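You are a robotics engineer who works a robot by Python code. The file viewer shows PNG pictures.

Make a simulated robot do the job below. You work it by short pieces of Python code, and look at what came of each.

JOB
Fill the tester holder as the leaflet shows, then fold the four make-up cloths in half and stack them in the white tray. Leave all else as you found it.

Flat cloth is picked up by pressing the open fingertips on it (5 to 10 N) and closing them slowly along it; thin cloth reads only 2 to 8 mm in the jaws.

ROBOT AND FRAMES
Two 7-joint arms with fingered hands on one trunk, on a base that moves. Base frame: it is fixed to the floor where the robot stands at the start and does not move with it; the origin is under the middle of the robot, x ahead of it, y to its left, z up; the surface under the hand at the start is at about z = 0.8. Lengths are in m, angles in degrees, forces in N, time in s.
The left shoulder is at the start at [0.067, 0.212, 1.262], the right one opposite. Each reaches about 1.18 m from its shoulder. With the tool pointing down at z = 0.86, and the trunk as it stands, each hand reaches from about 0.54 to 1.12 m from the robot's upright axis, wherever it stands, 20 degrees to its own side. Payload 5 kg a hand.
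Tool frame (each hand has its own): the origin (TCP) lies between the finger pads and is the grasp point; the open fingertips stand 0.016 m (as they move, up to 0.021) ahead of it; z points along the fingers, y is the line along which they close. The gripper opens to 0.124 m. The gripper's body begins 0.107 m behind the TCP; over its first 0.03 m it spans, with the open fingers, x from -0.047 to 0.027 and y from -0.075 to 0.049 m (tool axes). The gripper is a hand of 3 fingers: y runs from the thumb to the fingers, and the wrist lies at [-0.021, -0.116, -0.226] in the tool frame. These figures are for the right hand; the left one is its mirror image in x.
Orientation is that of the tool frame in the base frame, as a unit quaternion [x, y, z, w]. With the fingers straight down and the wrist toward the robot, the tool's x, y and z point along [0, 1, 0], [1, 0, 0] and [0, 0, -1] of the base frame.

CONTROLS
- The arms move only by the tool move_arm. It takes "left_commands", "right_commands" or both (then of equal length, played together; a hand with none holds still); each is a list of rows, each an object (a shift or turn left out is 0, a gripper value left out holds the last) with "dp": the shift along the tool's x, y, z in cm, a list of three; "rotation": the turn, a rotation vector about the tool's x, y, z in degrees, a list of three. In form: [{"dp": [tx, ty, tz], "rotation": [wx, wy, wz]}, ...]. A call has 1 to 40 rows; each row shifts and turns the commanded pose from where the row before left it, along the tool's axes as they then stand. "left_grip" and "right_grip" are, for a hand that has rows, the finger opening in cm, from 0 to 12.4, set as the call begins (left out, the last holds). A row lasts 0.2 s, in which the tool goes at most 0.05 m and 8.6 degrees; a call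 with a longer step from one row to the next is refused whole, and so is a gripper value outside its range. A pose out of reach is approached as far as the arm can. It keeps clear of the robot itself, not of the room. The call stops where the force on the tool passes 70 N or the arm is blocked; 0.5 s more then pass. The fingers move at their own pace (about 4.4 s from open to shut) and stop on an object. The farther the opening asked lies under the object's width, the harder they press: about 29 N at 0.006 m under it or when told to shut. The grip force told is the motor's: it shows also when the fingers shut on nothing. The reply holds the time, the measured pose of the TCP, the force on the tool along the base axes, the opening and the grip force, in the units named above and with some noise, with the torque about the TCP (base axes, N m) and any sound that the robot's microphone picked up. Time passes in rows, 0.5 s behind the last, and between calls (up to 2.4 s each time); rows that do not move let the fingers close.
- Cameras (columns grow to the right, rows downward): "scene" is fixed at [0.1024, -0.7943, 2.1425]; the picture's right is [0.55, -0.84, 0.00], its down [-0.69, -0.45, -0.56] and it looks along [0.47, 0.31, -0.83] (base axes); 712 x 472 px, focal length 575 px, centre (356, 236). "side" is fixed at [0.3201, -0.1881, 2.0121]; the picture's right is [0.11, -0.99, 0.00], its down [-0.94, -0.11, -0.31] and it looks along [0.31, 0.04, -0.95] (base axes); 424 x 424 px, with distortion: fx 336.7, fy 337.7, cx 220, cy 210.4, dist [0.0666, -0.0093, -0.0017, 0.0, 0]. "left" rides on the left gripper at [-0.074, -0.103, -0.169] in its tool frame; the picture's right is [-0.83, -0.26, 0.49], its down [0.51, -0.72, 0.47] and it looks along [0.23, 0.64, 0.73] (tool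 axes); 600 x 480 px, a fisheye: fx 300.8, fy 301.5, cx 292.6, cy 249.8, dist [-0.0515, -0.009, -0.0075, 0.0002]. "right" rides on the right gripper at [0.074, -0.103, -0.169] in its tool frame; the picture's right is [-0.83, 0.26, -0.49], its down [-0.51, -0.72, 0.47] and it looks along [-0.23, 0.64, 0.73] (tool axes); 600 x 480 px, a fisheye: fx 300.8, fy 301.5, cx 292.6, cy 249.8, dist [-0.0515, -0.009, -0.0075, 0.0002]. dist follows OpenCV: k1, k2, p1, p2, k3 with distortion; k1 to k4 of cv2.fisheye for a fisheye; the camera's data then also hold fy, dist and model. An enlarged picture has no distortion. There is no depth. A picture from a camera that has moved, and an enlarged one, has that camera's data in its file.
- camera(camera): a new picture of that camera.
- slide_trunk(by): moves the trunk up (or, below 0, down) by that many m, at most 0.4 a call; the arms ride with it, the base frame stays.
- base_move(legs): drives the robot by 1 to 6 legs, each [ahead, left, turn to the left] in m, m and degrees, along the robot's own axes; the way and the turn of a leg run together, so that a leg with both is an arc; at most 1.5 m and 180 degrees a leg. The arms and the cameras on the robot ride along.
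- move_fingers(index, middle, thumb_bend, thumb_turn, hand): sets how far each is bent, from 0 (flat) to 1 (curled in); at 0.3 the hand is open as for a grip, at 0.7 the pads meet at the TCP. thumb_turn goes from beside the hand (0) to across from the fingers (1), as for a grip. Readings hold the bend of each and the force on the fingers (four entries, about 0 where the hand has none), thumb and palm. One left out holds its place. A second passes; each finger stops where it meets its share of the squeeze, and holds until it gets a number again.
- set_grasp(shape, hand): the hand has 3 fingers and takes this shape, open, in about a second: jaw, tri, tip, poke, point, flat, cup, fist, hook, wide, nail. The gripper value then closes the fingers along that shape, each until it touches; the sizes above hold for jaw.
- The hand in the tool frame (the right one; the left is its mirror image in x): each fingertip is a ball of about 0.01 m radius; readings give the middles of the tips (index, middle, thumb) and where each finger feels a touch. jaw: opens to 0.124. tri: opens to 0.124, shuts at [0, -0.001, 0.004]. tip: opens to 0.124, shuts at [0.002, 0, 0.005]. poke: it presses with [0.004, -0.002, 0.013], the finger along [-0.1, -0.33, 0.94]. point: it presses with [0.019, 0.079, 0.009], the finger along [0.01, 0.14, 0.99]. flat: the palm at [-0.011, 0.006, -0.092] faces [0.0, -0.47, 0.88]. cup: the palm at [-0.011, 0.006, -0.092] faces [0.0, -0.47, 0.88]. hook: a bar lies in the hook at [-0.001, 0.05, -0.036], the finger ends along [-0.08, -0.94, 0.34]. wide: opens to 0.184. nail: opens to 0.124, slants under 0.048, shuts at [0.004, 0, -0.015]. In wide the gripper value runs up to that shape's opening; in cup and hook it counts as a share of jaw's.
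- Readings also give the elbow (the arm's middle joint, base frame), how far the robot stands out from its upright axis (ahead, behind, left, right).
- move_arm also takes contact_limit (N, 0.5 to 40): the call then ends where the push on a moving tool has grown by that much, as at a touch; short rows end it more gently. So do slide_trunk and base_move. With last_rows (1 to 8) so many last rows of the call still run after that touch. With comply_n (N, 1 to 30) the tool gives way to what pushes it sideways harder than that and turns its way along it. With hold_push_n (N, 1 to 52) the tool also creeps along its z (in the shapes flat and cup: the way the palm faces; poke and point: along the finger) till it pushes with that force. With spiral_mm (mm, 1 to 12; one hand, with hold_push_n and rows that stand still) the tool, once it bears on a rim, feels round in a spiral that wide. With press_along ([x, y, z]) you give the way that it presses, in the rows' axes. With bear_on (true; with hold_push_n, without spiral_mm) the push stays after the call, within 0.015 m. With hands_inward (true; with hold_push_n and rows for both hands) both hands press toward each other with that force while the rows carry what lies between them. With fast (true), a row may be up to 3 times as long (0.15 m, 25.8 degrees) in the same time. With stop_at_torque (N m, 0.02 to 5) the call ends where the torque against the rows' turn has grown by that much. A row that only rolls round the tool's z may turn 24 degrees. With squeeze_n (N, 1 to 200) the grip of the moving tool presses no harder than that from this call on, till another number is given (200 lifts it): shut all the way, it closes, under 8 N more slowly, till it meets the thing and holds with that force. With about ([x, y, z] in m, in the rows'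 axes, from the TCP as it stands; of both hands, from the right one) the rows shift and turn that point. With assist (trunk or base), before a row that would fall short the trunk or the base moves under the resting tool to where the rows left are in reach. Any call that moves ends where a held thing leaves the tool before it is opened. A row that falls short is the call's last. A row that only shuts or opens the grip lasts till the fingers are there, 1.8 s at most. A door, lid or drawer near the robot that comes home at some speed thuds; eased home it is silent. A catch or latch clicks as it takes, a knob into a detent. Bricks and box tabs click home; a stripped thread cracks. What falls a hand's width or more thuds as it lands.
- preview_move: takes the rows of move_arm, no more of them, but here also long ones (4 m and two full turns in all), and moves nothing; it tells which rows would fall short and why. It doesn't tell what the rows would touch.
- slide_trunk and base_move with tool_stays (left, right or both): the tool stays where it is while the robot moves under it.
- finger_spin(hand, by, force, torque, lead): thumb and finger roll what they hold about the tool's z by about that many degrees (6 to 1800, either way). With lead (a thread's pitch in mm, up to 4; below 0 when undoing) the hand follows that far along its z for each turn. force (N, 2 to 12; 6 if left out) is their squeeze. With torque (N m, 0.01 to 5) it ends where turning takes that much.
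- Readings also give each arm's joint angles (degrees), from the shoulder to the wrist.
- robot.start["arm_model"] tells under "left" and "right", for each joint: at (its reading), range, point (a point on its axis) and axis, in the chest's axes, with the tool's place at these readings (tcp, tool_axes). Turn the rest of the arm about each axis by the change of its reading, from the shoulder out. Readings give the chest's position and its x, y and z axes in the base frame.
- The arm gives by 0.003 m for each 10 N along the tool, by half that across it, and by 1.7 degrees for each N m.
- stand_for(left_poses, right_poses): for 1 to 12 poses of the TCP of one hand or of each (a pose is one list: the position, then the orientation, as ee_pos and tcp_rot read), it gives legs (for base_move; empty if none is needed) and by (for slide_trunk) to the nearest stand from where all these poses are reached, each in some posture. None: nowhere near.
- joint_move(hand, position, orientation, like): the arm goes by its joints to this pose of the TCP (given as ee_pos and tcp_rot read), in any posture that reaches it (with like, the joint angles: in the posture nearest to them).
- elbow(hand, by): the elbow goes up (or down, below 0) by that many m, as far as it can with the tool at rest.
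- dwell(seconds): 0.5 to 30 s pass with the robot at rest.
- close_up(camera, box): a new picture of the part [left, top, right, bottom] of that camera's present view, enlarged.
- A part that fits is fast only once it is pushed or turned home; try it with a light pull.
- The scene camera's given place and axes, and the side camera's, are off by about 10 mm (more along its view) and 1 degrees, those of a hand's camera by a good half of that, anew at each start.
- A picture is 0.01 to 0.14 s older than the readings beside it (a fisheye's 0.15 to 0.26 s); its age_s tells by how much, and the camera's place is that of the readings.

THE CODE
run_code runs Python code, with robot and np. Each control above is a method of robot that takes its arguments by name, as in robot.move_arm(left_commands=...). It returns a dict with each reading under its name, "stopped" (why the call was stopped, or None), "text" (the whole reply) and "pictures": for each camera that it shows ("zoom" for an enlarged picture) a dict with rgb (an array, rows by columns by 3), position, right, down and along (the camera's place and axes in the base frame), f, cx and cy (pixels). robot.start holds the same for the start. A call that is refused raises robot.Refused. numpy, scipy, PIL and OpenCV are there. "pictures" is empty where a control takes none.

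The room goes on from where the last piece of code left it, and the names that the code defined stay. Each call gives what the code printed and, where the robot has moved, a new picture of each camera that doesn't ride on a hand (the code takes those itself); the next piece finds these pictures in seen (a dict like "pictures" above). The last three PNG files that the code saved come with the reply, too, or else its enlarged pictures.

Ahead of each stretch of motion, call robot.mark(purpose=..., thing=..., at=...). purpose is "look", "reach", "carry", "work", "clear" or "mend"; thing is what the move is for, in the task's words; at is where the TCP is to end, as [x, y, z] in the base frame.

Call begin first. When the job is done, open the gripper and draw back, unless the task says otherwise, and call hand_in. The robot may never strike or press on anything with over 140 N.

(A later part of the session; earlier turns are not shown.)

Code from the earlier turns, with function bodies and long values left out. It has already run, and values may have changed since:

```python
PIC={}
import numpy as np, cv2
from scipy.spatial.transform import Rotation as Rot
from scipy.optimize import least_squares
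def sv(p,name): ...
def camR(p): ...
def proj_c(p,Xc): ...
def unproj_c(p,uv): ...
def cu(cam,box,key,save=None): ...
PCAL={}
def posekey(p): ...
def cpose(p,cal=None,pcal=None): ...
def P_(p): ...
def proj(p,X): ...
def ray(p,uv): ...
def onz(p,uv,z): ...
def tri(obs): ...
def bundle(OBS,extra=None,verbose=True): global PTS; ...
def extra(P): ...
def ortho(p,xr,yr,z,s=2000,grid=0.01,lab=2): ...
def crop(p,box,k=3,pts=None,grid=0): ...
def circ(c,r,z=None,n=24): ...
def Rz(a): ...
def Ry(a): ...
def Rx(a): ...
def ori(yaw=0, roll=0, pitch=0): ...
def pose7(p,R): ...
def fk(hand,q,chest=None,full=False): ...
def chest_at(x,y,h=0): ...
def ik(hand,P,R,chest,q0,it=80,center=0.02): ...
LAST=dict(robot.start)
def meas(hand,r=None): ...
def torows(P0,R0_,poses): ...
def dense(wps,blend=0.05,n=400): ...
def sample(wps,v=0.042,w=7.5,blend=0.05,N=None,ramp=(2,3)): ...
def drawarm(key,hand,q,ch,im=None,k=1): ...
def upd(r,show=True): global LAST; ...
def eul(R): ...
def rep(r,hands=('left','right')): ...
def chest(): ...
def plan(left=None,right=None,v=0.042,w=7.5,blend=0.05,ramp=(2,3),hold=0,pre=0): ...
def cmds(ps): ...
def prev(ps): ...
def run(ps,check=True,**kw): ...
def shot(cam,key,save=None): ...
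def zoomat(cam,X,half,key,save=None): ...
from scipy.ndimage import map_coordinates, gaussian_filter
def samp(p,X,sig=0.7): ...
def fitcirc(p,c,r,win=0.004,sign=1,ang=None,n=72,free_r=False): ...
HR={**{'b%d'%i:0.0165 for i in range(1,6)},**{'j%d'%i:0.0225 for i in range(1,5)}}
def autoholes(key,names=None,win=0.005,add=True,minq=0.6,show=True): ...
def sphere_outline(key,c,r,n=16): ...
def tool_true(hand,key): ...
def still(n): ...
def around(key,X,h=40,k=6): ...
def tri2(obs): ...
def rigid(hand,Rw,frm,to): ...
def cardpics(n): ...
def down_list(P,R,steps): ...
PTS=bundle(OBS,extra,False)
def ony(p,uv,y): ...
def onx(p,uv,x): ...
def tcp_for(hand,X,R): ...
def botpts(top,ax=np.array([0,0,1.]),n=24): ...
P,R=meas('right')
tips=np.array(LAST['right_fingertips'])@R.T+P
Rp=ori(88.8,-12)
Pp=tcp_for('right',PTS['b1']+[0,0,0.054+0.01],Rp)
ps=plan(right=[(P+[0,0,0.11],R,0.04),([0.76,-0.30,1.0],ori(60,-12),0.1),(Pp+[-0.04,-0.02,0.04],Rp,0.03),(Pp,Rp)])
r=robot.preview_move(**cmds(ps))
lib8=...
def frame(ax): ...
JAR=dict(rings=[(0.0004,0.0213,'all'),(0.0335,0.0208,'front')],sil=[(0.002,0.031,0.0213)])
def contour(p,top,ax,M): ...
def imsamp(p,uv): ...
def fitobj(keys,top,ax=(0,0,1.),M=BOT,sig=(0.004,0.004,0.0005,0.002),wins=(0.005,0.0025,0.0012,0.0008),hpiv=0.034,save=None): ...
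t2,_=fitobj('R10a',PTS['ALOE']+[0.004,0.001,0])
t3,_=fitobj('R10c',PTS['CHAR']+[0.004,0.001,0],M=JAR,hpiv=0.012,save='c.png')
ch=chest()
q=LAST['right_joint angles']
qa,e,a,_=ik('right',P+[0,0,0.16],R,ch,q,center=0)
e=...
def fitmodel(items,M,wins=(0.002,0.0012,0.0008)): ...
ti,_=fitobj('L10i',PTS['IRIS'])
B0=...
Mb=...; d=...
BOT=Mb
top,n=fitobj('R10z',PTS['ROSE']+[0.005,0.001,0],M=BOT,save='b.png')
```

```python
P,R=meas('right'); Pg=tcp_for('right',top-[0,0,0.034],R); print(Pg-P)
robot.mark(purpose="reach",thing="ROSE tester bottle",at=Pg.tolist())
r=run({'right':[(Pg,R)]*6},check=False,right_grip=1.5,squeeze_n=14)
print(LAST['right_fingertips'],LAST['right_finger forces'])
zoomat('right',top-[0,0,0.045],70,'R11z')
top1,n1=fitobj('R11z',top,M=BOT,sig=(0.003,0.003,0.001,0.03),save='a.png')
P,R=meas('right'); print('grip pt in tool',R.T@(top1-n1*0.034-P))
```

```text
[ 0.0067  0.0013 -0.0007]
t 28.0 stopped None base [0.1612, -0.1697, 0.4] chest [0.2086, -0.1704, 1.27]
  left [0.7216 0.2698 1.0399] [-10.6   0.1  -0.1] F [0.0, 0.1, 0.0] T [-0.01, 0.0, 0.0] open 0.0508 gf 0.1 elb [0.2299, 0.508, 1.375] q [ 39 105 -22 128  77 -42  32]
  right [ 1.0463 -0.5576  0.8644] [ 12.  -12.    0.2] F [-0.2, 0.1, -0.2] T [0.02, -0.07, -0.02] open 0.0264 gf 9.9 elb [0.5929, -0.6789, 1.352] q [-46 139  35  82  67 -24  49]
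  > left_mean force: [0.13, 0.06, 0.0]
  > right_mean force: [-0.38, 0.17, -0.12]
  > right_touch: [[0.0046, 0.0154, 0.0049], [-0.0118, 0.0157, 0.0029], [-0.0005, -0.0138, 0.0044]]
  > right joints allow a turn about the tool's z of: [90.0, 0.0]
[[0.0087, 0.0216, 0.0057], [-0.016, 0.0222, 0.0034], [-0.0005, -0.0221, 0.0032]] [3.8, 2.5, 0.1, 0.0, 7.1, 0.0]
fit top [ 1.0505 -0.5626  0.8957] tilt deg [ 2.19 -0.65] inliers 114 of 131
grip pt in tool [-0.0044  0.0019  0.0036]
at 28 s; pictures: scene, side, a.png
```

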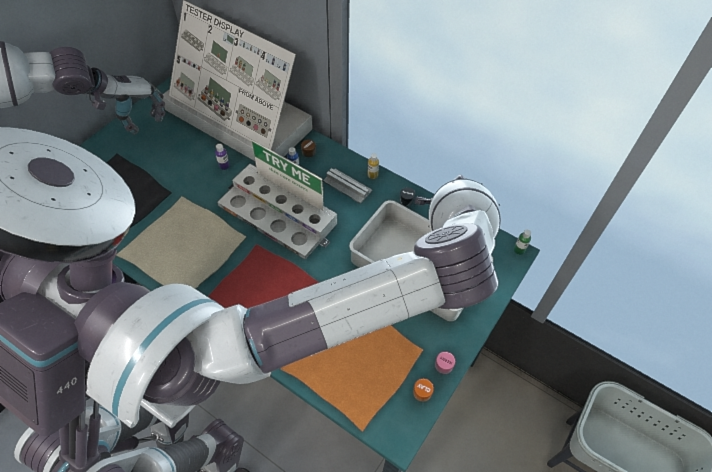

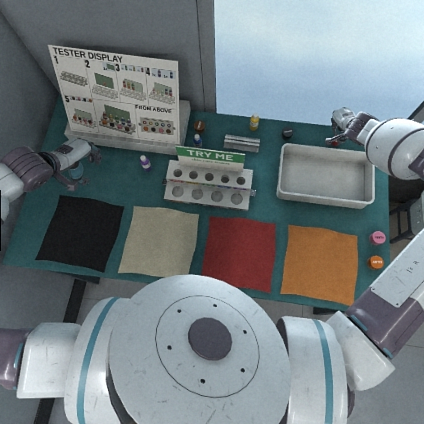

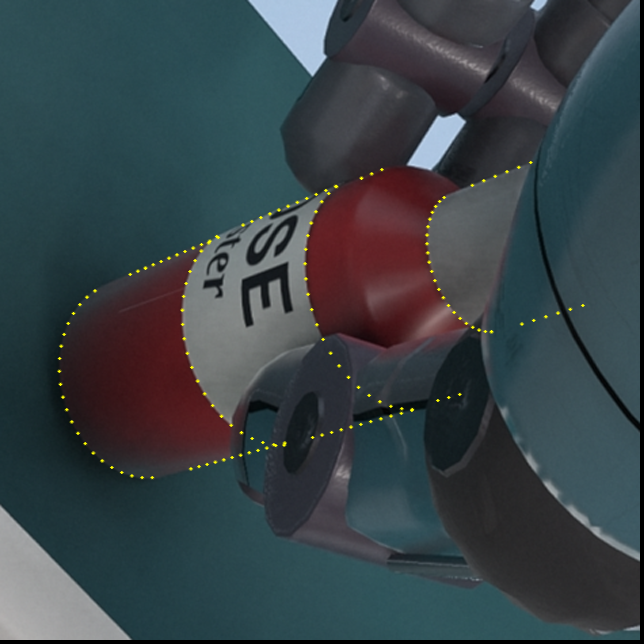

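```python
G={'right':np.array([-0.0044,0.0017,0.004]),'left':np.array([0.0044,0.0017,0.004])}
def ikpath(hand,poses,q,center=0.0):
    ch=chest(); out=[]
    for p_,R_ in poses:
        q,e,a,pt=ik(hand,p_,R_,ch,q,it=12,center=center); out.append((q,e,pt))
    return out
ch=chest(); P,R=meas('right'); best=[]
for A in ([1.02,-0.56,1.0],[0.9,-0.58,1.02],[0.82,-0.6,1.02],[0.78,-0.55,1.02]):
    qa=ikpath('right',sample([(P,R),(P+[0,0,0.1],R),(np.array(A),ori(30,-12))]),LAST['right_joint angles'])[-1][0]
    for B in ([0.76,-0.45,1.04],[0.75,-0.35,1.04],[0.74,-0.2,1.04]):
        for seed in ([75,60,-55,130,70,-60,10],[95,70,-65,130,70,-50,20],[115,70,-85,130,70,-50,20]):
            qb,e,a,pt=ik('right',np.array(B),ori(60,-12),ch,seed,it=30,center=0)
            tr=np.array([fk('right',qa+(qb-qa)*s,ch)[0] for s in np.linspace(0,1,15)]); d=np.array(B)-A; t=np.clip((tr-A)@d/(d@d),0,1); dev=np.linalg.norm(tr-A-np.outer(t,d),axis=1).max()
            best.append((round(dev,3),round(tr[:,2].min(),3),A,B,qa.round().tolist(),qb.round().tolist(),round(e,3),pt[3].round(2).tolist()))
for b in sorted(best)[:22]: print(b)
```

```text
(np.float64(0.044), np.float64(0.982), [0.78, -0.55, 1.02], [0.74, -0.2, 1.04], [-2.0, 106.0, 17.0, 126.0, 70.0, -40.0, 23.0], [115.0, 49.0, -89.0, 132.0, 64.0, -61.0, 25.0], np.float64(0.0), [0.57, -0.72, 1.26])
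(np.float64(0.044), np.float64(1.002), [0.78, -0.55, 1.02], [0.75, -0.35, 1.04], [-2.0, 106.0, 17.0, 126.0, 70.0, -40.0, 23.0], [83.0, 64.0, -53.0, 131.0, 73.0, -68.0, -1.0], np.float64(0.0), [0.44, -0.8, 1.16])
(np.float64(0.044), np.float64(1.003), [0.78, -0.55, 1.02], [0.75, -0.35, 1.04], [-2.0, 106.0, 17.0, 126.0, 70.0, -40.0, 23.0], [115.0, 69.0, -89.0, 131.0, 76.0, -54.0, 3.0], np.float64(0.0), [0.44, -0.81, 1.26])
(np.float64(0.044), np.float64(1.004), [0.78, -0.55, 1.02], [0.75, -0.35, 1.04], [-2.0, 106.0, 17.0, 126.0, 70.0, -40.0, 23.0], [98.0, 68.0, -69.0, 131.0, 75.0, -61.0, 1.0], np.float64(0.0), [0.44, -0.81, 1.21])
(np.float64(0.051), np.float64(1.019), [0.78, -0.55, 1.02], [0.76, -0.45, 1.04], [-2.0, 106.0, 17.0, 126.0, 70.0, -40.0, 23.0], [80.0, 76.0, -50.0, 127.0, 84.0, -61.0, -15.0], np.float64(0.0), [0.36, -0.84, 1.2])
(np.float64(0.053), np.float64(0.974), [0.78, -0.55, 1.02], [0.74, -0.2, 1.04], [-2.0, 106.0, 17.0, 126.0, 70.0, -40.0, 23.0], [100.0, 48.0, -72.0, 132.0, 62.0, -71.0, 20.0], np.float64(0.0), [0.57, -0.71, 1.18])
(np.float64(0.055), np.float64(1.017), [0.78, -0.55, 1.02], [0.76, -0.45, 1.04], [-2.0, 106.0, 17.0, 126.0, 70.0, -40.0, 23.0], [96.0, 78.0, -68.0, 127.0, 86.0, -56.0, -15.0], np.float64(0.0), [0.36, -0.84, 1.23])
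(np.float64(0.057), np.float64(0.996), [0.82, -0.6, 1.02], [0.75, -0.35, 1.04], [-4.0, 107.0, 18.0, 117.0, 78.0, -37.0, 11.0], [115.0, 69.0, -89.0, 131.0, 76.0, -54.0, 3.0], np.float64(0.0), [0.44, -0.81, 1.26])
(np.float64(0.057), np.float64(1.015), [0.82, -0.6, 1.02], [0.76, -0.45, 1.04], [-4.0, 107.0, 18.0, 117.0, 78.0, -37.0, 11.0], [80.0, 76.0, -50.0, 127.0, 84.0, -61.0, -15.0], np.float64(0.0), [0.36, -0.84, 1.2])
(np.float64(0.058), np.float64(0.997), [0.82, -0.6, 1.02], [0.75, -0.35, 1.04], [-4.0, 107.0, 18.0, 117.0, 78.0, -37.0, 11.0], [98.0, 68.0, -69.0, 131.0, 75.0, -61.0, 1.0], np.float64(0.0), [0.44, -0.81, 1.21])
(np.float64(0.059), np.float64(1.013), [0.78, -0.55, 1.02], [0.76, -0.45, 1.04], [-2.0, 106.0, 17.0, 126.0, 70.0, -40.0, 23.0], [114.0, 79.0, -88.0, 127.0, 87.0, -52.0, -15.0], np.float64(0.0), [0.36, -0.84, 1.26])
(np.float64(0.06), np.float64(1.013), [0.82, -0.6, 1.02], [0.76, -0.45, 1.04], [-4.0, 107.0, 18.0, 117.0, 78.0, -37.0, 11.0], [96.0, 78.0, -68.0, 127.0, 86.0, -56.0, -15.0], np.float64(0.0), [0.36, -0.84, 1.23])
(np.float64(0.061), np.float64(0.995), [0.82, -0.6, 1.02], [0.75, -0.35, 1.04], [-4.0, 107.0, 18.0, 117.0, 78.0, -37.0, 11.0], [83.0, 64.0, -53.0, 131.0, 73.0, -68.0, -1.0], np.float64(0.0), [0.44, -0.8, 1.16])
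(np.float64(0.062), np.float64(0.966), [0.78, -0.55, 1.02], [0.74, -0.2, 1.04], [-2.0, 106.0, 17.0, 126.0, 70.0, -40.0, 23.0], [88.0, 44.0, -59.0, 132.0, 60.0, -79.0, 15.0], np.float64(0.0), [0.56, -0.69, 1.11])
(np.float64(0.063), np.float64(0.97), [0.82, -0.6, 1.02], [0.74, -0.2, 1.04], [-4.0, 107.0, 18.0, 117.0, 78.0, -37.0, 11.0], [115.0, 49.0, -89.0, 132.0, 64.0, -61.0, 25.0], np.float64(0.0), [0.57, -0.72, 1.26])
(np.float64(0.065), np.float64(1.01), [0.82, -0.6, 1.02], [0.76, -0.45, 1.04], [-4.0, 107.0, 18.0, 117.0, 78.0, -37.0, 11.0], [114.0, 79.0, -88.0, 127.0, 87.0, -52.0, -15.0], np.float64(0.0), [0.36, -0.84, 1.26])
(np.float64(0.074), np.float64(0.962), [0.82, -0.6, 1.02], [0.74, -0.2, 1.04], [-4.0, 107.0, 18.0, 117.0, 78.0, -37.0, 11.0], [100.0, 48.0, -72.0, 132.0, 62.0, -71.0, 20.0], np.float64(0.0), [0.57, -0.71, 1.18])
(np.float64(0.085), np.float64(0.952), [0.82, -0.6, 1.02], [0.74, -0.2, 1.04], [-4.0, 107.0, 18.0, 117.0, 78.0, -37.0, 11.0], [88.0, 44.0, -59.0, 132.0, 60.0, -79.0, 15.0], np.float64(0.0), [0.56, -0.69, 1.11])
(np.float64(0.146), np.float64(0.959), [0.9, -0.58, 1.02], [0.74, -0.2, 1.04], [-18.0, 119.0, 27.0, 107.0, 85.0, -30.0, 11.0], [115.0, 49.0, -89.0, 132.0, 64.0, -61.0, 25.0], np.float64(0.0), [0.57, -0.72, 1.26])
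(np.float64(0.146), np.float64(0.991), [0.9, -0.58, 1.02], [0.75, -0.35, 1.04], [-18.0, 119.0, 27.0, 107.0, 85.0, -30.0, 11.0], [83.0, 64.0, -53.0, 131.0, 73.0, -68.0, -1.0], np.float64(0.0), [0.44, -0.8, 1.16])
(np.float64(0.148), np.float64(0.994), [0.9, -0.58, 1.02], [0.75, -0.35, 1.04], [-18.0, 119.0, 27.0, 107.0, 85.0, -30.0, 11.0], [98.0, 68.0, -69.0, 131.0, 75.0, -61.0, 1.0], np.float64(0.0), [0.44, -0.81, 1.21])
(np.float64(0.148), np.float64(1.016), [0.9, -0.58, 1.02], [0.76, -0.45, 1.04], [-18.0, 119.0, 27.0, 107.0, 85.0, -30.0, 11.0], [80.0, 76.0, -50.0, 127.0, 84.0, -61.0, -15.0], np.float64(0.0), [0.36, -0.84, 1.2])
at 28 s; pictures: none, as the robot has not moved
```

```python
P,R=meas('right')
INH=dict(g=R.T@(top1-n1*0.034-P),n=R.T@n1)
robot.mark(purpose="carry",thing="ROSE tester bottle",at=[0.822,0.03,0.89])
ps=plan(right=[(P+[0,0,0.125],R,0.04),([0.79,-0.55,1.02],ori(30,-12))],ramp=(2,2))
run(ps)
r=upd(robot.joint_move(hand='right',position=[0.75,-0.33,1.04],orientation=Rot.from_matrix(ori(60,-12)).as_quat().tolist(),like=[100,66,-72,131,74,-60,3]))
def inhand(hand,key,M,hp,sig=(0.001,0.001,0.001,0.02),save=None,half=70,keys=[]):
    P,R=meas(hand); n=R@INH['n']; g=P+R@INH['g']
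    zoomat(hand,g-n*0.011,half,key)
    t,n=fitobj([key]+keys,g+n*hp,n,M=M,sig=sig,wins=(0.003,0.0015,0.001,0.0007),hpiv=hp,save=save)
    INH.update(g=R.T@(t-n*hp-P),n=R.T@n); print('in hand',INH['g']*1000,INH['n']); return t,n
inhand('right','R12z',BOT,0.034,save='a.png'); shot('right','R12','b.png');
```

```text
preview 11 rows: every row is in reach
t 30.6 stopped None base [0.1612, -0.1697, 0.4] chest [0.2085, -0.1702, 1.2705]
  left [0.7217 0.2699 1.0399] [-10.6   0.1  -0.1] F [-0.1, 0.0, 0.1] T [0.01, -0.02, 0.01] open 0.0508 gf 0.1 elb [0.2299, 0.508, 1.375] q [ 39 105 -22 128  77 -42  32]
  right [ 0.7893 -0.55    1.0185] [ 29.7 -12.3  -0.1] F [-0.7, 0.0, -0.8] T [0.07, -0.13, -0.03] open 0.0257 gf 13.5 elb [0.3308, -0.842, 1.3488] q [-10 104  27 125  69 -43  21]
  > right_touch: [[0.0054, 0.0156, 0.0048], [-0.0112, 0.0144, 0.0038], [-0.0005, -0.0143, 0.0032]]
  > right joints allow a turn about the tool's z of: [140.0, -200.0]
Traceback (most recent call last):
  File "code40", line 7, in <module>
    r=upd(robot.joint_move(hand='right',position=[0.75,-0.33,1.04],orientation=Rot.from_matrix(ori(60,-12)).as_quat().tolist(),like=[100,66,-72,131,74,-60,3]))
          ~~~~~~~~~~~~~~~~^^^^^^^^^^^^^^^^^^^^^^^^^^^^^^^^^^^^^^^^^^^^^^^^^^^^^^^^^^^^^^^^^^^^^^^^^^^^^^^^^^^^^^^^^^^^^^^^^^^^^^^^^^^^^^^^^^^^^^^^^^^^^^^^^^^^
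Refused: it found no way there; nothing moved
at 31 s; pictures: scene, side
```

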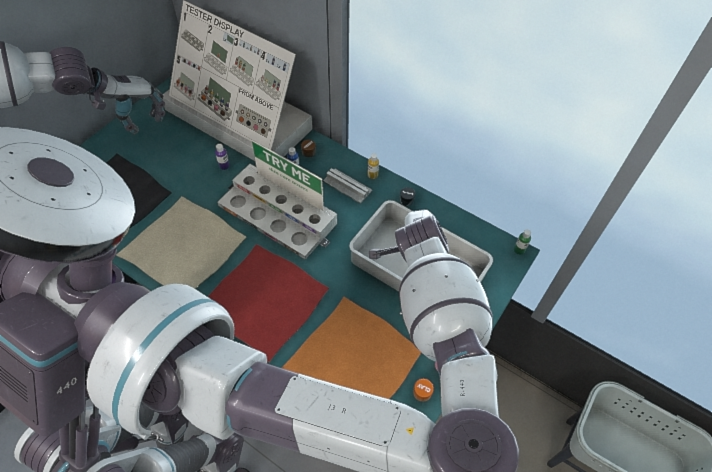

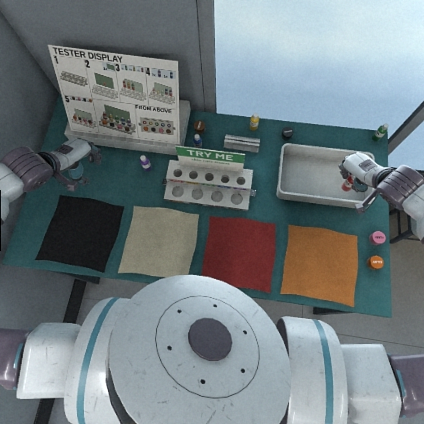

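```python
def inhand(hand,key,M,hp,sig=(0.001,0.001,0.001,0.02),save=None,half=70,keys=[]):
    P,R=meas(hand); n=R@INH['n']; g=P+R@INH['g']
    zoomat(hand,g-n*0.011,half,key)
    t,n=fitobj([key]+keys,g+n*hp,n,M=M,sig=sig,wins=(0.003,0.0015,0.001,0.0007),hpiv=hp,save=save)
    INH.update(g=R.T@(t-n*hp-P),n=R.T@n); print('in hand',INH['g']*1000,INH['n']); return t,n
inhand('right','R12z',BOT,0.034,save='a.png')
Rp=ori(88.8,-12); Pp=tcp_for('right',PTS['b1']+[0,0,0.054+0.01],Rp)
for via in ([0.74,-0.30,1.0],[0.68,-0.4,0.98],[0.70,-0.45,0.95],[0.62,-0.45,0.95]):
    ps=plan(right=[(via,ori(60,-12),0.1),(Pp+[-0.05,-0.04,0.04],Rp,0.03),(Pp,Rp)]); print(via); prev(ps)
```

```text
fit top [ 0.7943 -0.5535  1.0495] tilt deg [2.08 0.3 ] inliers 119 of 131
in hand [-4.2862  1.4465  3.9658] [-0.2258  0.0357 -0.9735]
[0.74, -0.3, 1.0]
preview 18 rows: right hand would fall short: row 14, 15, 16, 17, 18 (row 14: joint 1, 2 at its end (1 is at the shoulder); short by 0.028 m and 3.0 degrees; another posture of the arm reaches the last pose; with assist the robot looks for a place from which the rows are in reach)
[0.68, -0.4, 0.98]
preview 18 rows: right hand would fall short: row 14, 15, 16, 17, 18 (row 14: joint 1, 2 at its end (1 is at the shoulder); short by 0.023 m and 2.0 degrees; another posture of the arm reaches the last pose; with assist the robot looks for a place from which the rows are in reach)
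[0.7, -0.45, 0.95]
preview 19 rows: right hand would fall short: row 15, 16, 17, 18, 19 (row 15: joint 1, 2 at its end (1 is at the shoulder); short by 0.027 m and 2.0 degrees; another posture of the arm reaches the last pose; with assist the robot looks for a place from which the rows are in reach)
[0.62, -0.45, 0.95]
preview 20 rows: right hand would fall short: row 16, 17, 18, 19, 20 (row 16: joint 1, 2 at its end (1 is at the shoulder); short by 0.027 m and 2.0 degrees; another posture of the arm reaches the last pose; with assist the robot looks for a place from which the rows are in reach)
at 31 s; pictures: scene, side, a.png
```

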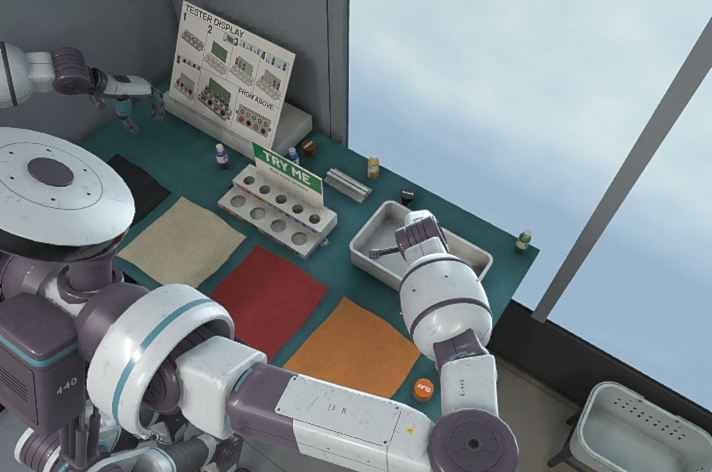

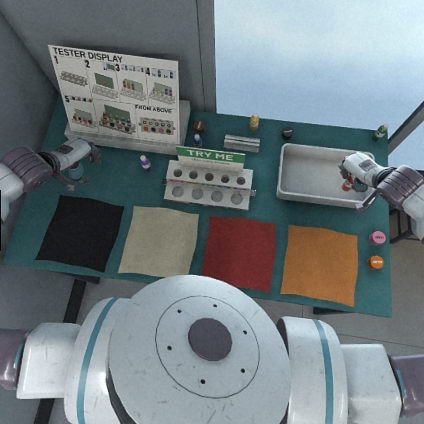

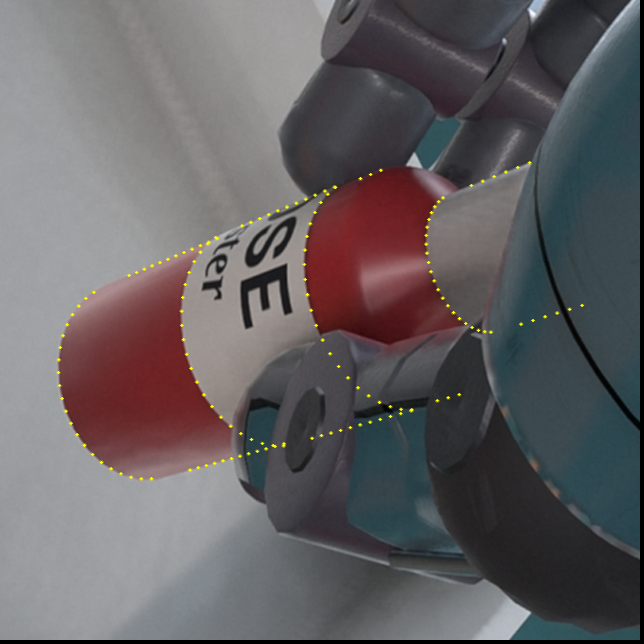

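```python
ch=chest(); qa=np.array(LAST['right_joint angles']); A=meas('right')[0]
cands=[]
for B,yaw in [([0.75,-0.33,1.04],60),([0.74,-0.2,1.06],75),([0.76,-0.4,1.05],50),([0.78,-0.45,1.06],45),([0.75,-0.1,1.1],85)]:
    for seed in ([80,60,-52,128,70,-65,0],[65,55,-40,128,70,-70,0],[95,65,-66,128,70,-60,0]):
        qb,e,a,pt=ik('right',np.array(B),ori(yaw,-12),ch,seed,it=30,center=0)
        tr=np.array([fk('right',qa+(qb-qa)*s,ch)[0] for s in np.linspace(0,1,15)])
        print(B,qb.round(),round(e,3),'minz %.3f maxx %.3f'%(tr[:,2].min(),tr[:,0].max()),pt[3].round(2))
        if tr[:,2].min()>0.98 and e<1e-3: cands.append((B,yaw,qb))
for B,yaw,qb in cands:
    try:
        r=robot.joint_move(hand='right',position=B,orientation=Rot.from_matrix(ori(yaw,-12)).as_quat().tolist(),like=[float(v) for v in qb]); upd(r); print('went',B); break
    except robot.Refused as ex: print(B,qb.round(),ex)
```

```text
[0.75, -0.33, 1.04] [ 83.  61. -52. 132.  71. -70.   1.] 0.0 minz 0.996 maxx 0.789 [ 0.46 -0.79  1.14]
[0.75, -0.33, 1.04] [ 73.  56. -39. 132.  69. -77.  -2.] 0.0 minz 0.992 maxx 0.789 [ 0.46 -0.76  1.09]
[0.75, -0.33, 1.04] [ 95.  65. -67. 132.  73. -63.   4.] 0.0 minz 0.999 maxx 0.789 [ 0.46 -0.8   1.19]
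[0.74, -0.2, 1.06] [ 88.  45. -56. 129.  72. -76.  -3.] 0.0 minz 0.977 maxx 0.789 [ 0.56 -0.7   1.12]
[0.74, -0.2, 1.06] [ 81.  40. -46. 129.  70. -83.  -5.] 0.0 minz 0.969 maxx 0.789 [ 0.56 -0.67  1.07]
[0.74, -0.2, 1.06] [ 99.  49. -68. 129.  75. -68.  -0.] 0.0 minz 0.985 maxx 0.789 [ 0.56 -0.72  1.18]
[0.76, -0.4, 1.05] [ 81.  69. -49. 131.  71. -69.   5.] 0.0 minz 1.015 maxx 0.789 [ 0.41 -0.82  1.17]
[0.76, -0.4, 1.05] [ 70.  64. -35. 131.  69. -75.   2.] 0.0 minz 1.012 maxx 0.789 [ 0.41 -0.8   1.12]
[0.76, -0.4, 1.05] [ 95.  72. -65. 131.  72. -63.   7.] 0.0 minz 1.015 maxx 0.789 [ 0.4  -0.82  1.21]
[0.78, -0.45, 1.06] [ 81.  72. -48. 128.  73. -68.   4.] 0.0 minz 1.018 maxx 0.789 [ 0.38 -0.83  1.18]
[0.78, -0.45, 1.06] [ 69.  67. -33. 128.  71. -74.   2.] 0.0 minz 1.018 maxx 0.789 [ 0.39 -0.81  1.14]
[0.78, -0.45, 1.06] [ 95.  75. -64. 128.  74. -62.   5.] 0.0 minz 1.018 maxx 0.789 [ 0.38 -0.83  1.22]
[0.75, -0.1, 1.1] [ 95.  31. -58. 121.  76. -79.  -7.] 0.0 minz 0.970 maxx 0.796 [ 0.63 -0.6   1.13]
[0.75, -0.1, 1.1] [ 88.  27. -50. 121.  73. -86.  -9.] 0.0 minz 0.959 maxx 0.792 [ 0.63 -0.57  1.08]
[0.75, -0.1, 1.1] [104.  35. -68. 121.  80. -70.  -5.] 0.0 minz 0.980 maxx 0.799 [ 0.63 -0.63  1.19]
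[0.75, -0.33, 1.04] [ 83.  61. -52. 132.  71. -70.   1.] it found no way there; nothing moved
t 36.0 stopped None base [0.1612, -0.1697, 0.4] chest [0.2085, -0.1704, 1.2702]
  left [0.7216 0.2697 1.0398] [-10.6   0.1   0.1] F [-0.2, -0.1, 0.0] T [0.02, -0.03, 0.02] open 0.0508 gf 0.2 elb [0.23, 0.507, 1.3762] q [ 39 105 -22 128  77 -42  32]
  right [ 0.7494 -0.3307  1.0401] [ 60.1 -11.6  -0. ] F [-0.8, -0.3, -1.5] T [0.22, -0.17, -0.04] open 0.0258 gf 13.9 elb [0.4591, -0.7641, 1.0851] q [ 72  56 -39 132  69 -78  -2]
  > right_touch: [[0.0052, 0.0134, 0.0045], [-0.0126, 0.0151, 0.0023], [-0.0013, -0.0138, 0.0034]]
went [0.75, -0.33, 1.04]
at 36 s; pictures: scene, side
```

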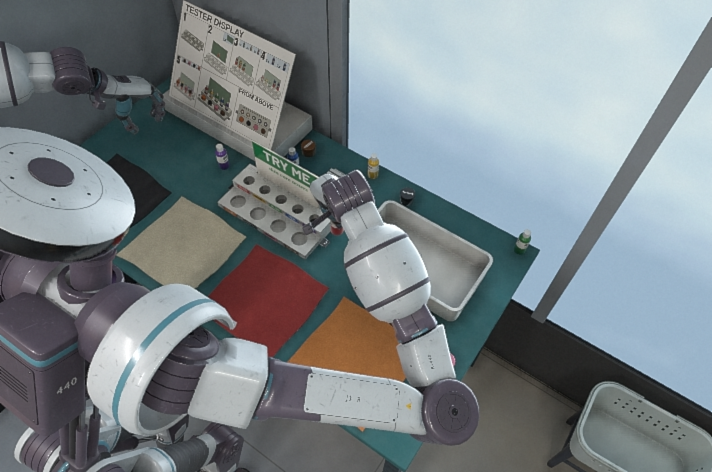

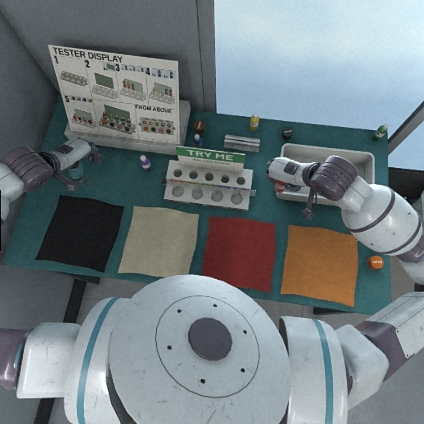

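```python
lib9=r'''
def handsph(hand,o):
    h=o/2+0.01; S=[]
    for x in(0.008,-0.016): S+=[(x,h,0.005,0.0105),(x,h+0.006,-0.015,0.013),(x,0.6*h+0.027,-0.04,0.013),(x,0.25*h+0.036,-0.065,0.014)]
    S+=[(0,-h,0.003,0.012),(0,-h-0.004,-0.015,0.016),(0,-0.6*h-0.02,-0.045,0.017),(0,-0.2*h-0.035,-0.075,0.024),(-0.006,0.018,-0.09,0.03),(-0.01,-0.012,-0.12,0.037),(-0.021,-0.06,-0.155,0.04),(-0.021,-0.1,-0.2,0.045),(0.074,-0.103,-0.169,0.02)]
    S=np.array(S)
    if hand=='left': S[:,0]*=-1
    return S
def armsph(hand,q,o,ch=None):
    P,R,ax,pt=fk(hand,q,ch or chest(),True); S=handsph(hand,o); C=S[:,:3]@R.T+P; r=list(S[:,3]); C=list(C); nm=['hand']*(len(r)-1)+['cam']
    d=pt[3]-pt[5]; L=np.linalg.norm(d); d/=L
    for s,rr,n in[(0,0.062,'wrist'),(0.07,0.05,'fore'),(0.14,0.076,'fore'),(0.21,0.076,'fore'),(0.3,0.055,'fore'),(L,0.068,'elbow')]: C.append(pt[5]+d*s); r.append(rr); nm.append(n)
    for s in(0.25,0.5): C.append(pt[3]+(pt[2]-pt[3])*s); r.append(0.055); nm.append('upper')
    return np.array(C),np.array(r),nm
def boxd(C,c,h,R=np.eye(3)):
    q=np.abs((C-c)@R)-h; return np.linalg.norm(np.maximum(q,0),axis=1)+np.minimum(q.max(1),0)
ZT=0.8065
TRAYC=np.array([0.8705,-0.5115]); TRAYR=Rz(-1.5)
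def trayd(C):
    L=(C-np.r_[TRAYC,0])@TRAYR; q=np.abs(L[:,:2])-np.array([0.0965,0.163])+0.02; e=np.linalg.norm(np.maximum(q,0),axis=1)+np.minimum(q.max(1),0)-0.02
    dh=np.abs(e)-0.004; dz=C[:,2]-0.888; return np.hypot(np.maximum(dh,0),np.maximum(dz,0))+np.minimum(np.maximum(dh,dz),0)
THING={}
def obst(C):
    D=dict(card=boxd(C,np.array([0.8625,-0.091,0.908]),np.array([0.003,0.119,0.079]),Rz(-1.2)),
      holderU=boxd(C,np.array([0.835,-0.0895,0.829]),np.array([0.0385,0.159,0.023]),Rz(-1.2)),holderL=boxd(C,np.array([0.762,-0.088,0.815]),np.array([0.036,0.159,0.009]),Rz(-1.2)),
      block=boxd(C,np.array([1.03,0.252,0.836]),np.array([0.11,0.226,0.03]),Rz(-1)),leaf=boxd(C,np.array([1.017,0.242,0.998]),np.array([0.003,0.209,0.15]),Rz(-1.2)@Ry(30.5)),
      foot=boxd(C,np.array([1.0,-0.2,0.818]),np.array([0.028,0.064,0.013]),Rz(-2.4)),tray=trayd(C),table=C[:,2]-ZT)
    for n,(c,r) in THING.items():
        dh=np.linalg.norm(C[:,:2]-c[:2],axis=1)-r; dz=C[:,2]-c[2]; D[n]=np.hypot(np.maximum(dh,0),np.maximum(dz,0))+np.minimum(np.maximum(dh,dz),0)
    return D
def clearance(hand,poses,o,held=None,skip=(),q=None,thr=0.03):
    q=np.array(LAST[hand+'_joint angles']) if q is None else q; ch=chest(); worst={}; emax=0
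    oth='left' if hand=='right' else 'right'; Co,ro,_=armsph(oth,LAST[oth+'_joint angles'],LAST[oth+'_opening'])
    pp=[meas(hand)]+list(poses)
    for i,(p_,R_) in enumerate(poses):
      for s in (0.5,1):
        pm=pp[i][0]+(p_-pp[i][0])*s if i else p_
        q,e,a,pt=ik(hand,pm,R_,ch,q,it=8,center=0); emax=max(emax,e); C,r,nm=armsph(hand,q,o)
        if held is not None:
            H=np.array(held); C=np.vstack([C,H[:,:3]@R_.T+pm]); r=np.r_[r,H[:,3]]; nm=nm+['held']*len(H)
        D=obst(C); D['otherarm']=(np.linalg.norm(C[:,None]-Co[None],axis=2)-ro).min(1)
        for k,d in D.items():
            if k in skip: continue
            d=d-r
            for part in set(nm):
                m=min(d[j] for j in range(len(nm)) if nm[j]==part)
                if m<worst.get((k,part),(thr,))[0]: worst[(k,part)]=(round(float(m),3),i)
    print('clear',hand,{'%s/%s'%k:v for k,v in worst.items()},'ikerr %.3f'%emax,'q',q.round(),'elb',pt[3].round(2)); return q
def heldsph(kind):
    g,n=INH['g'],INH['n']
    if kind=='b': return [np.r_[g+n*s,0.016] for s in(0.015,-0.01,-0.039)]
    return [np.r_[g+n*(-0.003),0.022]]
def upright(hand,Rn):
    """the tool orientation nearest to Rn with the held thing upright"""
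    n=Rn@INH['n']; v=np.cross(n,[0,0,1.]); s=np.linalg.norm(v)
    return (Rot.from_rotvec(v/s*np.arcsin(s)).as_matrix() if s>1e-9 else np.eye(3))@Rn
'''
open('lib9.py','w').write(lib9); exec(lib9)
for n in ['HONEY','ALOE','SEA','IRIS']: THING[n]=(PTS[n].copy(),0.016)
for n in ['CLAY','CHAR','BERRY','COCOA']: THING[n]=(PTS[n].copy(),0.022)
inhand('right','R13z',BOT,0.034)
Rp=upright('right',ori(88.8,-12)); Pp=PTS['b1']+[0,0,0.055+0.008]-Rp@INH['g']; print(Pp,eul(Rp))
ps=plan(right=[(Pp+[-0.06,-0.06,0.06],Rp,0.06),(Pp+[-0.012,0,0.012],Rp,0.01),(Pp,Rp)],ramp=(2,5))
clearance('right',ps['right'],0.026,heldsph('b')); prev(ps)
```

```text
fit top [ 0.7548 -0.3314  1.0704] tilt deg [1.62 1.17] inliers 111 of 126
in hand [-3.7751  0.9965  4.5047] [-0.2156  0.0322 -0.9759]
[0.8212 0.029  0.9184] [ 88.4003 -12.4526  -1.8873]
clear right {'holderU/held': (0.008, 13), 'card/hand': (0.023, 13), 'card/held': (0.02, 13)} ikerr 0.000 q [ 79.  15. -61. 100.  59. -71. -23.] elb [ 0.62 -0.48  1.  ]
preview 14 rows: every row is in reach
at 36 s; pictures: scene, side, 183_zoom.png
```

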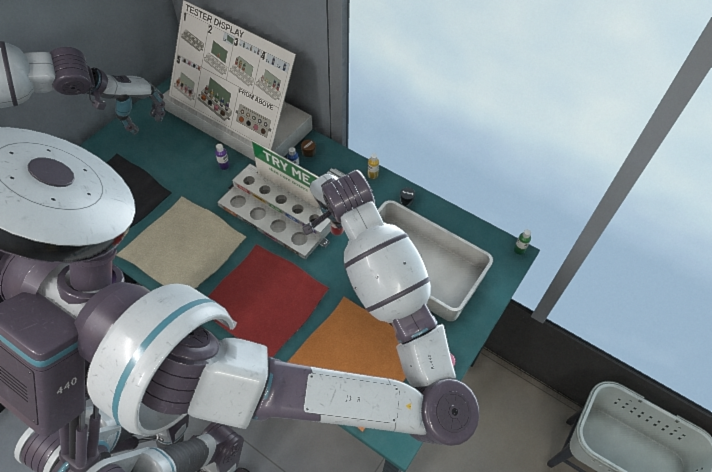

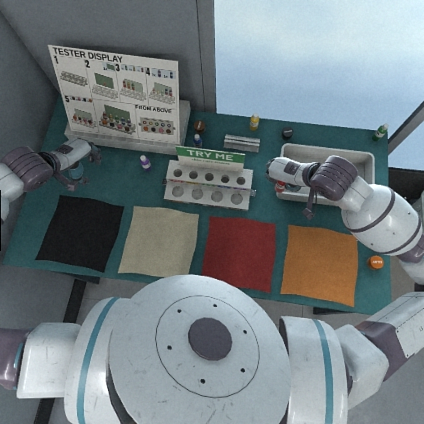

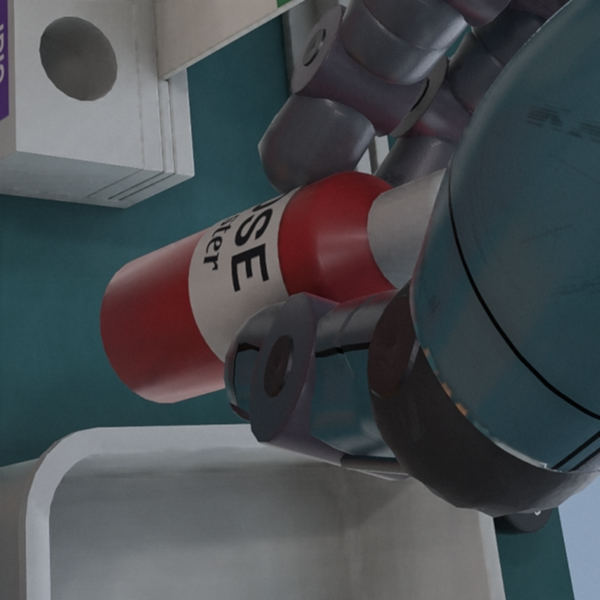

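```python
run(ps,check=False)
lib10=r'''
def ringpts(p,c,r,win,n=60):
    t=np.linspace(0,2*np.pi,n,endpoint=False); D=np.c_[np.cos(t),np.sin(t),0*t]; s=np.arange(-win,win+1e-9,0.0001)
    I=samp(p,(c+D[:,None]*(r+s)[None,:,None]).reshape(-1,3)).reshape(n,len(s),3); Gd=np.nan_to_num(np.gradient(I.sum(2),axis=1)); k=Gd.argmax(1); g=Gd.max(1)
    ok=(k>0)&(k<len(s)-1)&(g>1.0); return proj(p,(c+D*(r+s[k])[:,None])[ok]) if ok.any() else np.zeros((0,2))
def localize(keys,holes,wins=(0.007,0.003,0.0012,0.0008),save=None,init=None):
    pk=posekey(PIC[keys[0]]); e=np.zeros(6) if init is None else np.array(init); PCAL[pk]=e; S=np.array([.004,.004,.004,.005,.005,.005])
    for w in wins:
        D=[]
        for k in keys:
            for h in holes:
                uv=ringpts(PIC[k],PTS[h],HR[h]+0.0001,w)
                if len(uv)>8: D.append((PIC[k],h,unproj_c(PIC[k],uv)))
        def res(e):
            r=[]
            for p,h,d in D:
                pos,R=cpose(p,None,{pk:e}); dw=d@R.T; X=pos+dw*((PTS[h][2]-pos[2])/dw[:,2])[:,None]; r.append((np.linalg.norm(X[:,:2]-PTS[h][:2],axis=1)-HR[h]-0.0001)/max(w/6,0.00018))
            return np.concatenate(r)
        def full(e): r=res(e); return np.r_[np.sign(r)*np.sqrt(np.log1p(r*r)),2*e/S]
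        e=least_squares(full,e,x_scale=S).x; PCAL[pk]=e
    r=res(e); print('localize',(e[:3]*1000).round(1),np.degrees(e[3:]).round(2),'inliers',int((np.abs(r)<1.5).sum()),'of',len(r))
    if save: sv(np.hstack([crop(k,[0,0,600,600],1,np.vstack([circ(PTS[h],HR[h]) for h in holes])) for k in keys]),save)
    return e
def hover_measure(hand,hole,holes,tag,M,hp,H,extra_keys=()):
    P,R=meas(hand)
    zoomat(hand,P+R@(INH['g']-INH['n']*0.011),70,tag+'z'); zoomat(hand,PTS[hole]+[-0.045,-0.035 if hand=='right' else 0.035,-0.015],110,tag+'w')
    localize([tag+'z',tag+'w'],holes,save='b.png')
    Pt,Rt=tool_true(hand,tag+'z'); n=Rt@INH['n']; g=Pt+Rt@INH['g']; print('tool true - told',((Pt-P)*1000).round(1))
    t,n=fitobj([tag+'z']+list(extra_keys),g+n*hp,n,M=M,sig=(0.001,0.001,0.001,0.015),wins=(0.003,0.0015,0.001,0.0007),hpiv=hp,save='a.png')
    INH.update(g=Rt.T@(t-n*hp-Pt),n=Rt.T@n); bot=t-n*H; print('bottom - hole (mm)',((bot-PTS[hole])*1000).round(2),'in hand',(INH['g']*1000).round(1))
    return bot,n
'''
open('lib10.py','w').write(lib10); exec(lib10)
zoomat('scene',PTS['b1']+[0,0,0.03],40,'S14','c.png'); zoomat('left',PTS['b1']+[0,0,0.03],40,'L14'); zoomat('side',PTS['b1']+[0,0,0.03],36,'D14')
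bot,n=hover_measure('right','b1',['b1','b2','b3','j1','j2','j3'],'R14',BOT,0.034,0.089)
```

```text
t 39.3 stopped None base [0.1612, -0.1697, 0.4] chest [0.2086, -0.1702, 1.2702]
  left [0.7217 0.2699 1.0398] [-10.6   0.1  -0.1] F [-0.1, 0.1, -0.1] T [-0.01, -0.02, 0.01] open 0.0508 gf 0.0 elb [0.23, 0.507, 1.3762] q [ 39 105 -22 128  77 -42  32]
  right [0.8226 0.0292 0.9179] [ 88.3 -12.8  -1.6] F [-1.4, 0.0, -1.3] T [0.2, -0.22, -0.13] open 0.0258 gf 14.1 elb [0.617, -0.4741, 0.9969] q [ 79  15 -60 100  59 -71 -23]
  > right_touch: [[0.0051, 0.0132, 0.0051], [-0.0125, 0.0151, 0.0031], [-0.0011, -0.0144, 0.0029]]
  > right joints allow a turn about the tool's z of: [140.0, -170.0]
localize [-1.2 -2.7  1.5] [0.27 0.22 0.25] inliers 310 of 388
tool true - told [-2.3 -1.5  1.6]
fit top [0.8243 0.0284 0.9497] tilt deg [-0.12 -0.03] inliers 111 of 125
bottom - hole (mm) [-1.32 -1.61  8.82] in hand [-3.1  0.7  4.7]
at 39 s; pictures: scene, side, c.png, b.png, a.png
```

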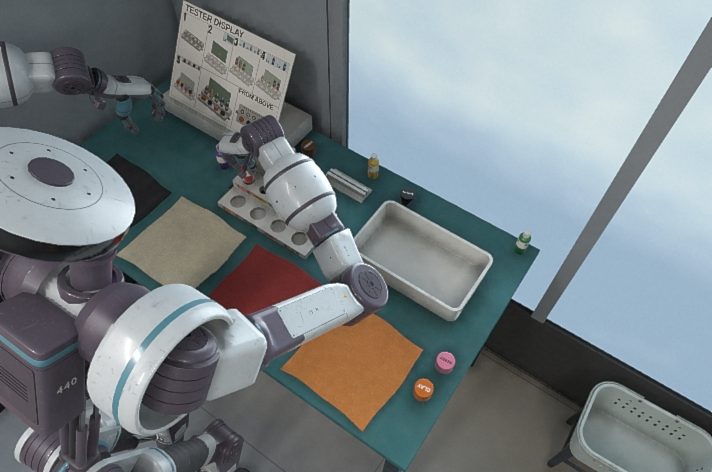

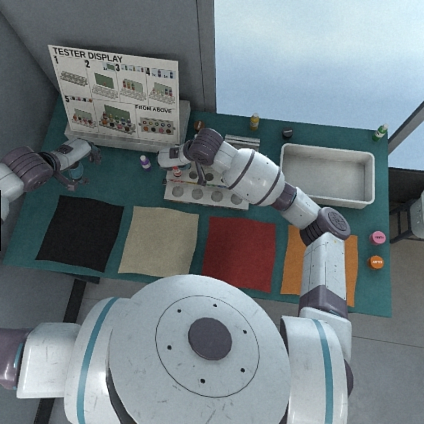

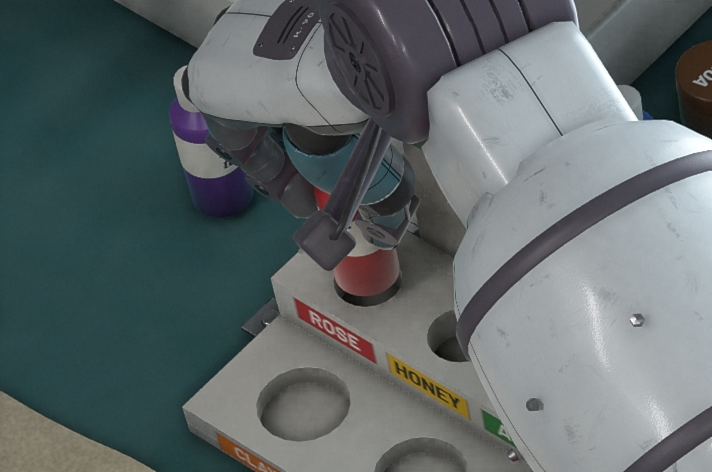

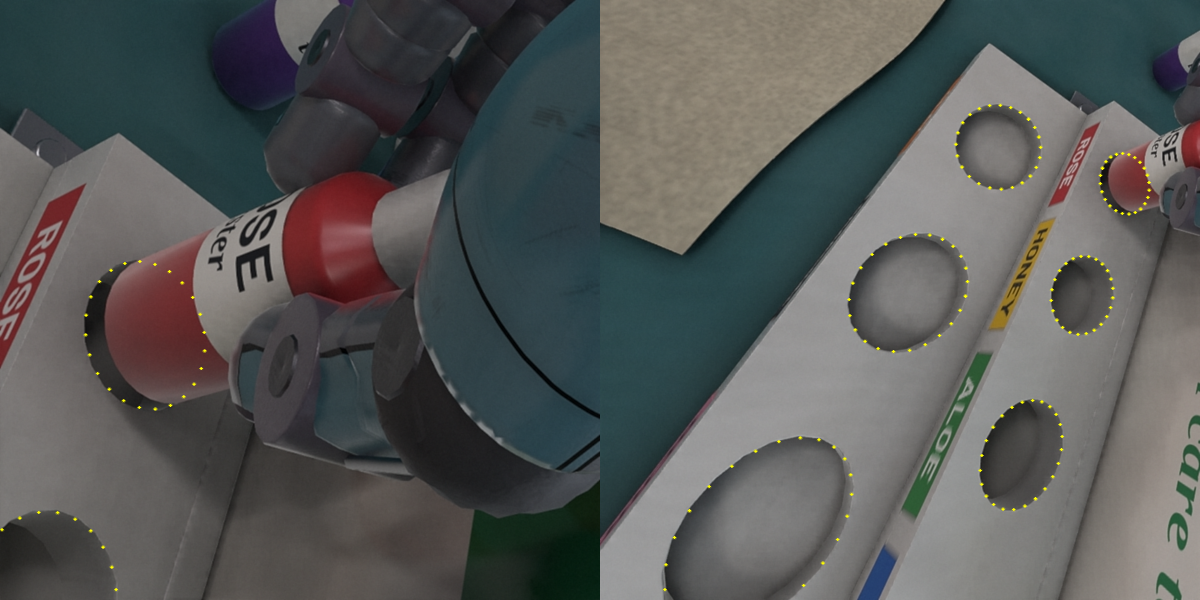

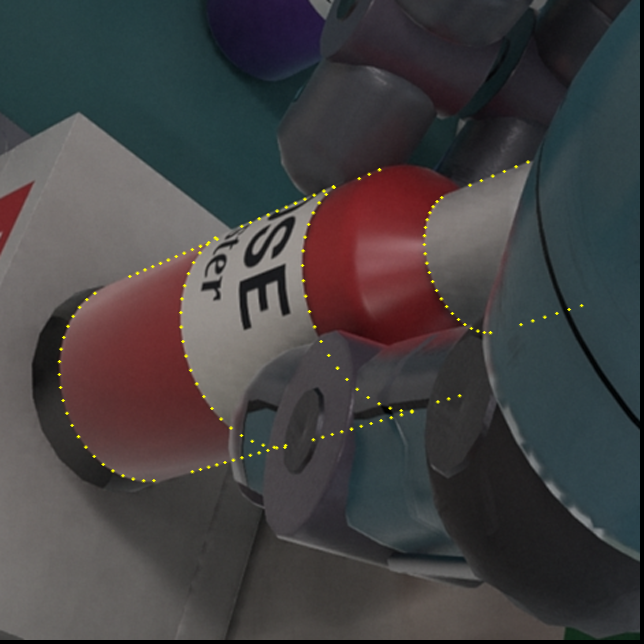

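```python
zoomat('left',PTS['b2']+[-0.03,0,0.0],60,'L14w')
localize(['L14','L14w'],['b1','b2','b3','b4','b5','j1','j2','j3','j4'],save='b.png')
P,R=meas('right'); Pt,Rt=tool_true('right','R14z'); n=Rt@INH['n']; g=Pt+Rt@INH['g']
t,n=fitobj(['R14z','L14','D14'],g+n*0.034,n,M=BOT,sig=(0.002,0.002,0.002,0.015),wins=(0.002,0.0015,0.001,0.0007),save='a.png'); bot=t-n*0.089; print((bot-PTS['b1'])*1000)
```

```text
localize [ 0.8 -3.6 -1.4] [ 0.06 -0.02 -0.26] inliers 485 of 680
fit top [0.8233 0.0274 0.951 ] tilt deg [-0.43 -0.11] inliers 259 of 345
[-1.9105 -2.4864 10.156 ]
at 39 s; pictures: b.png, a.png
```

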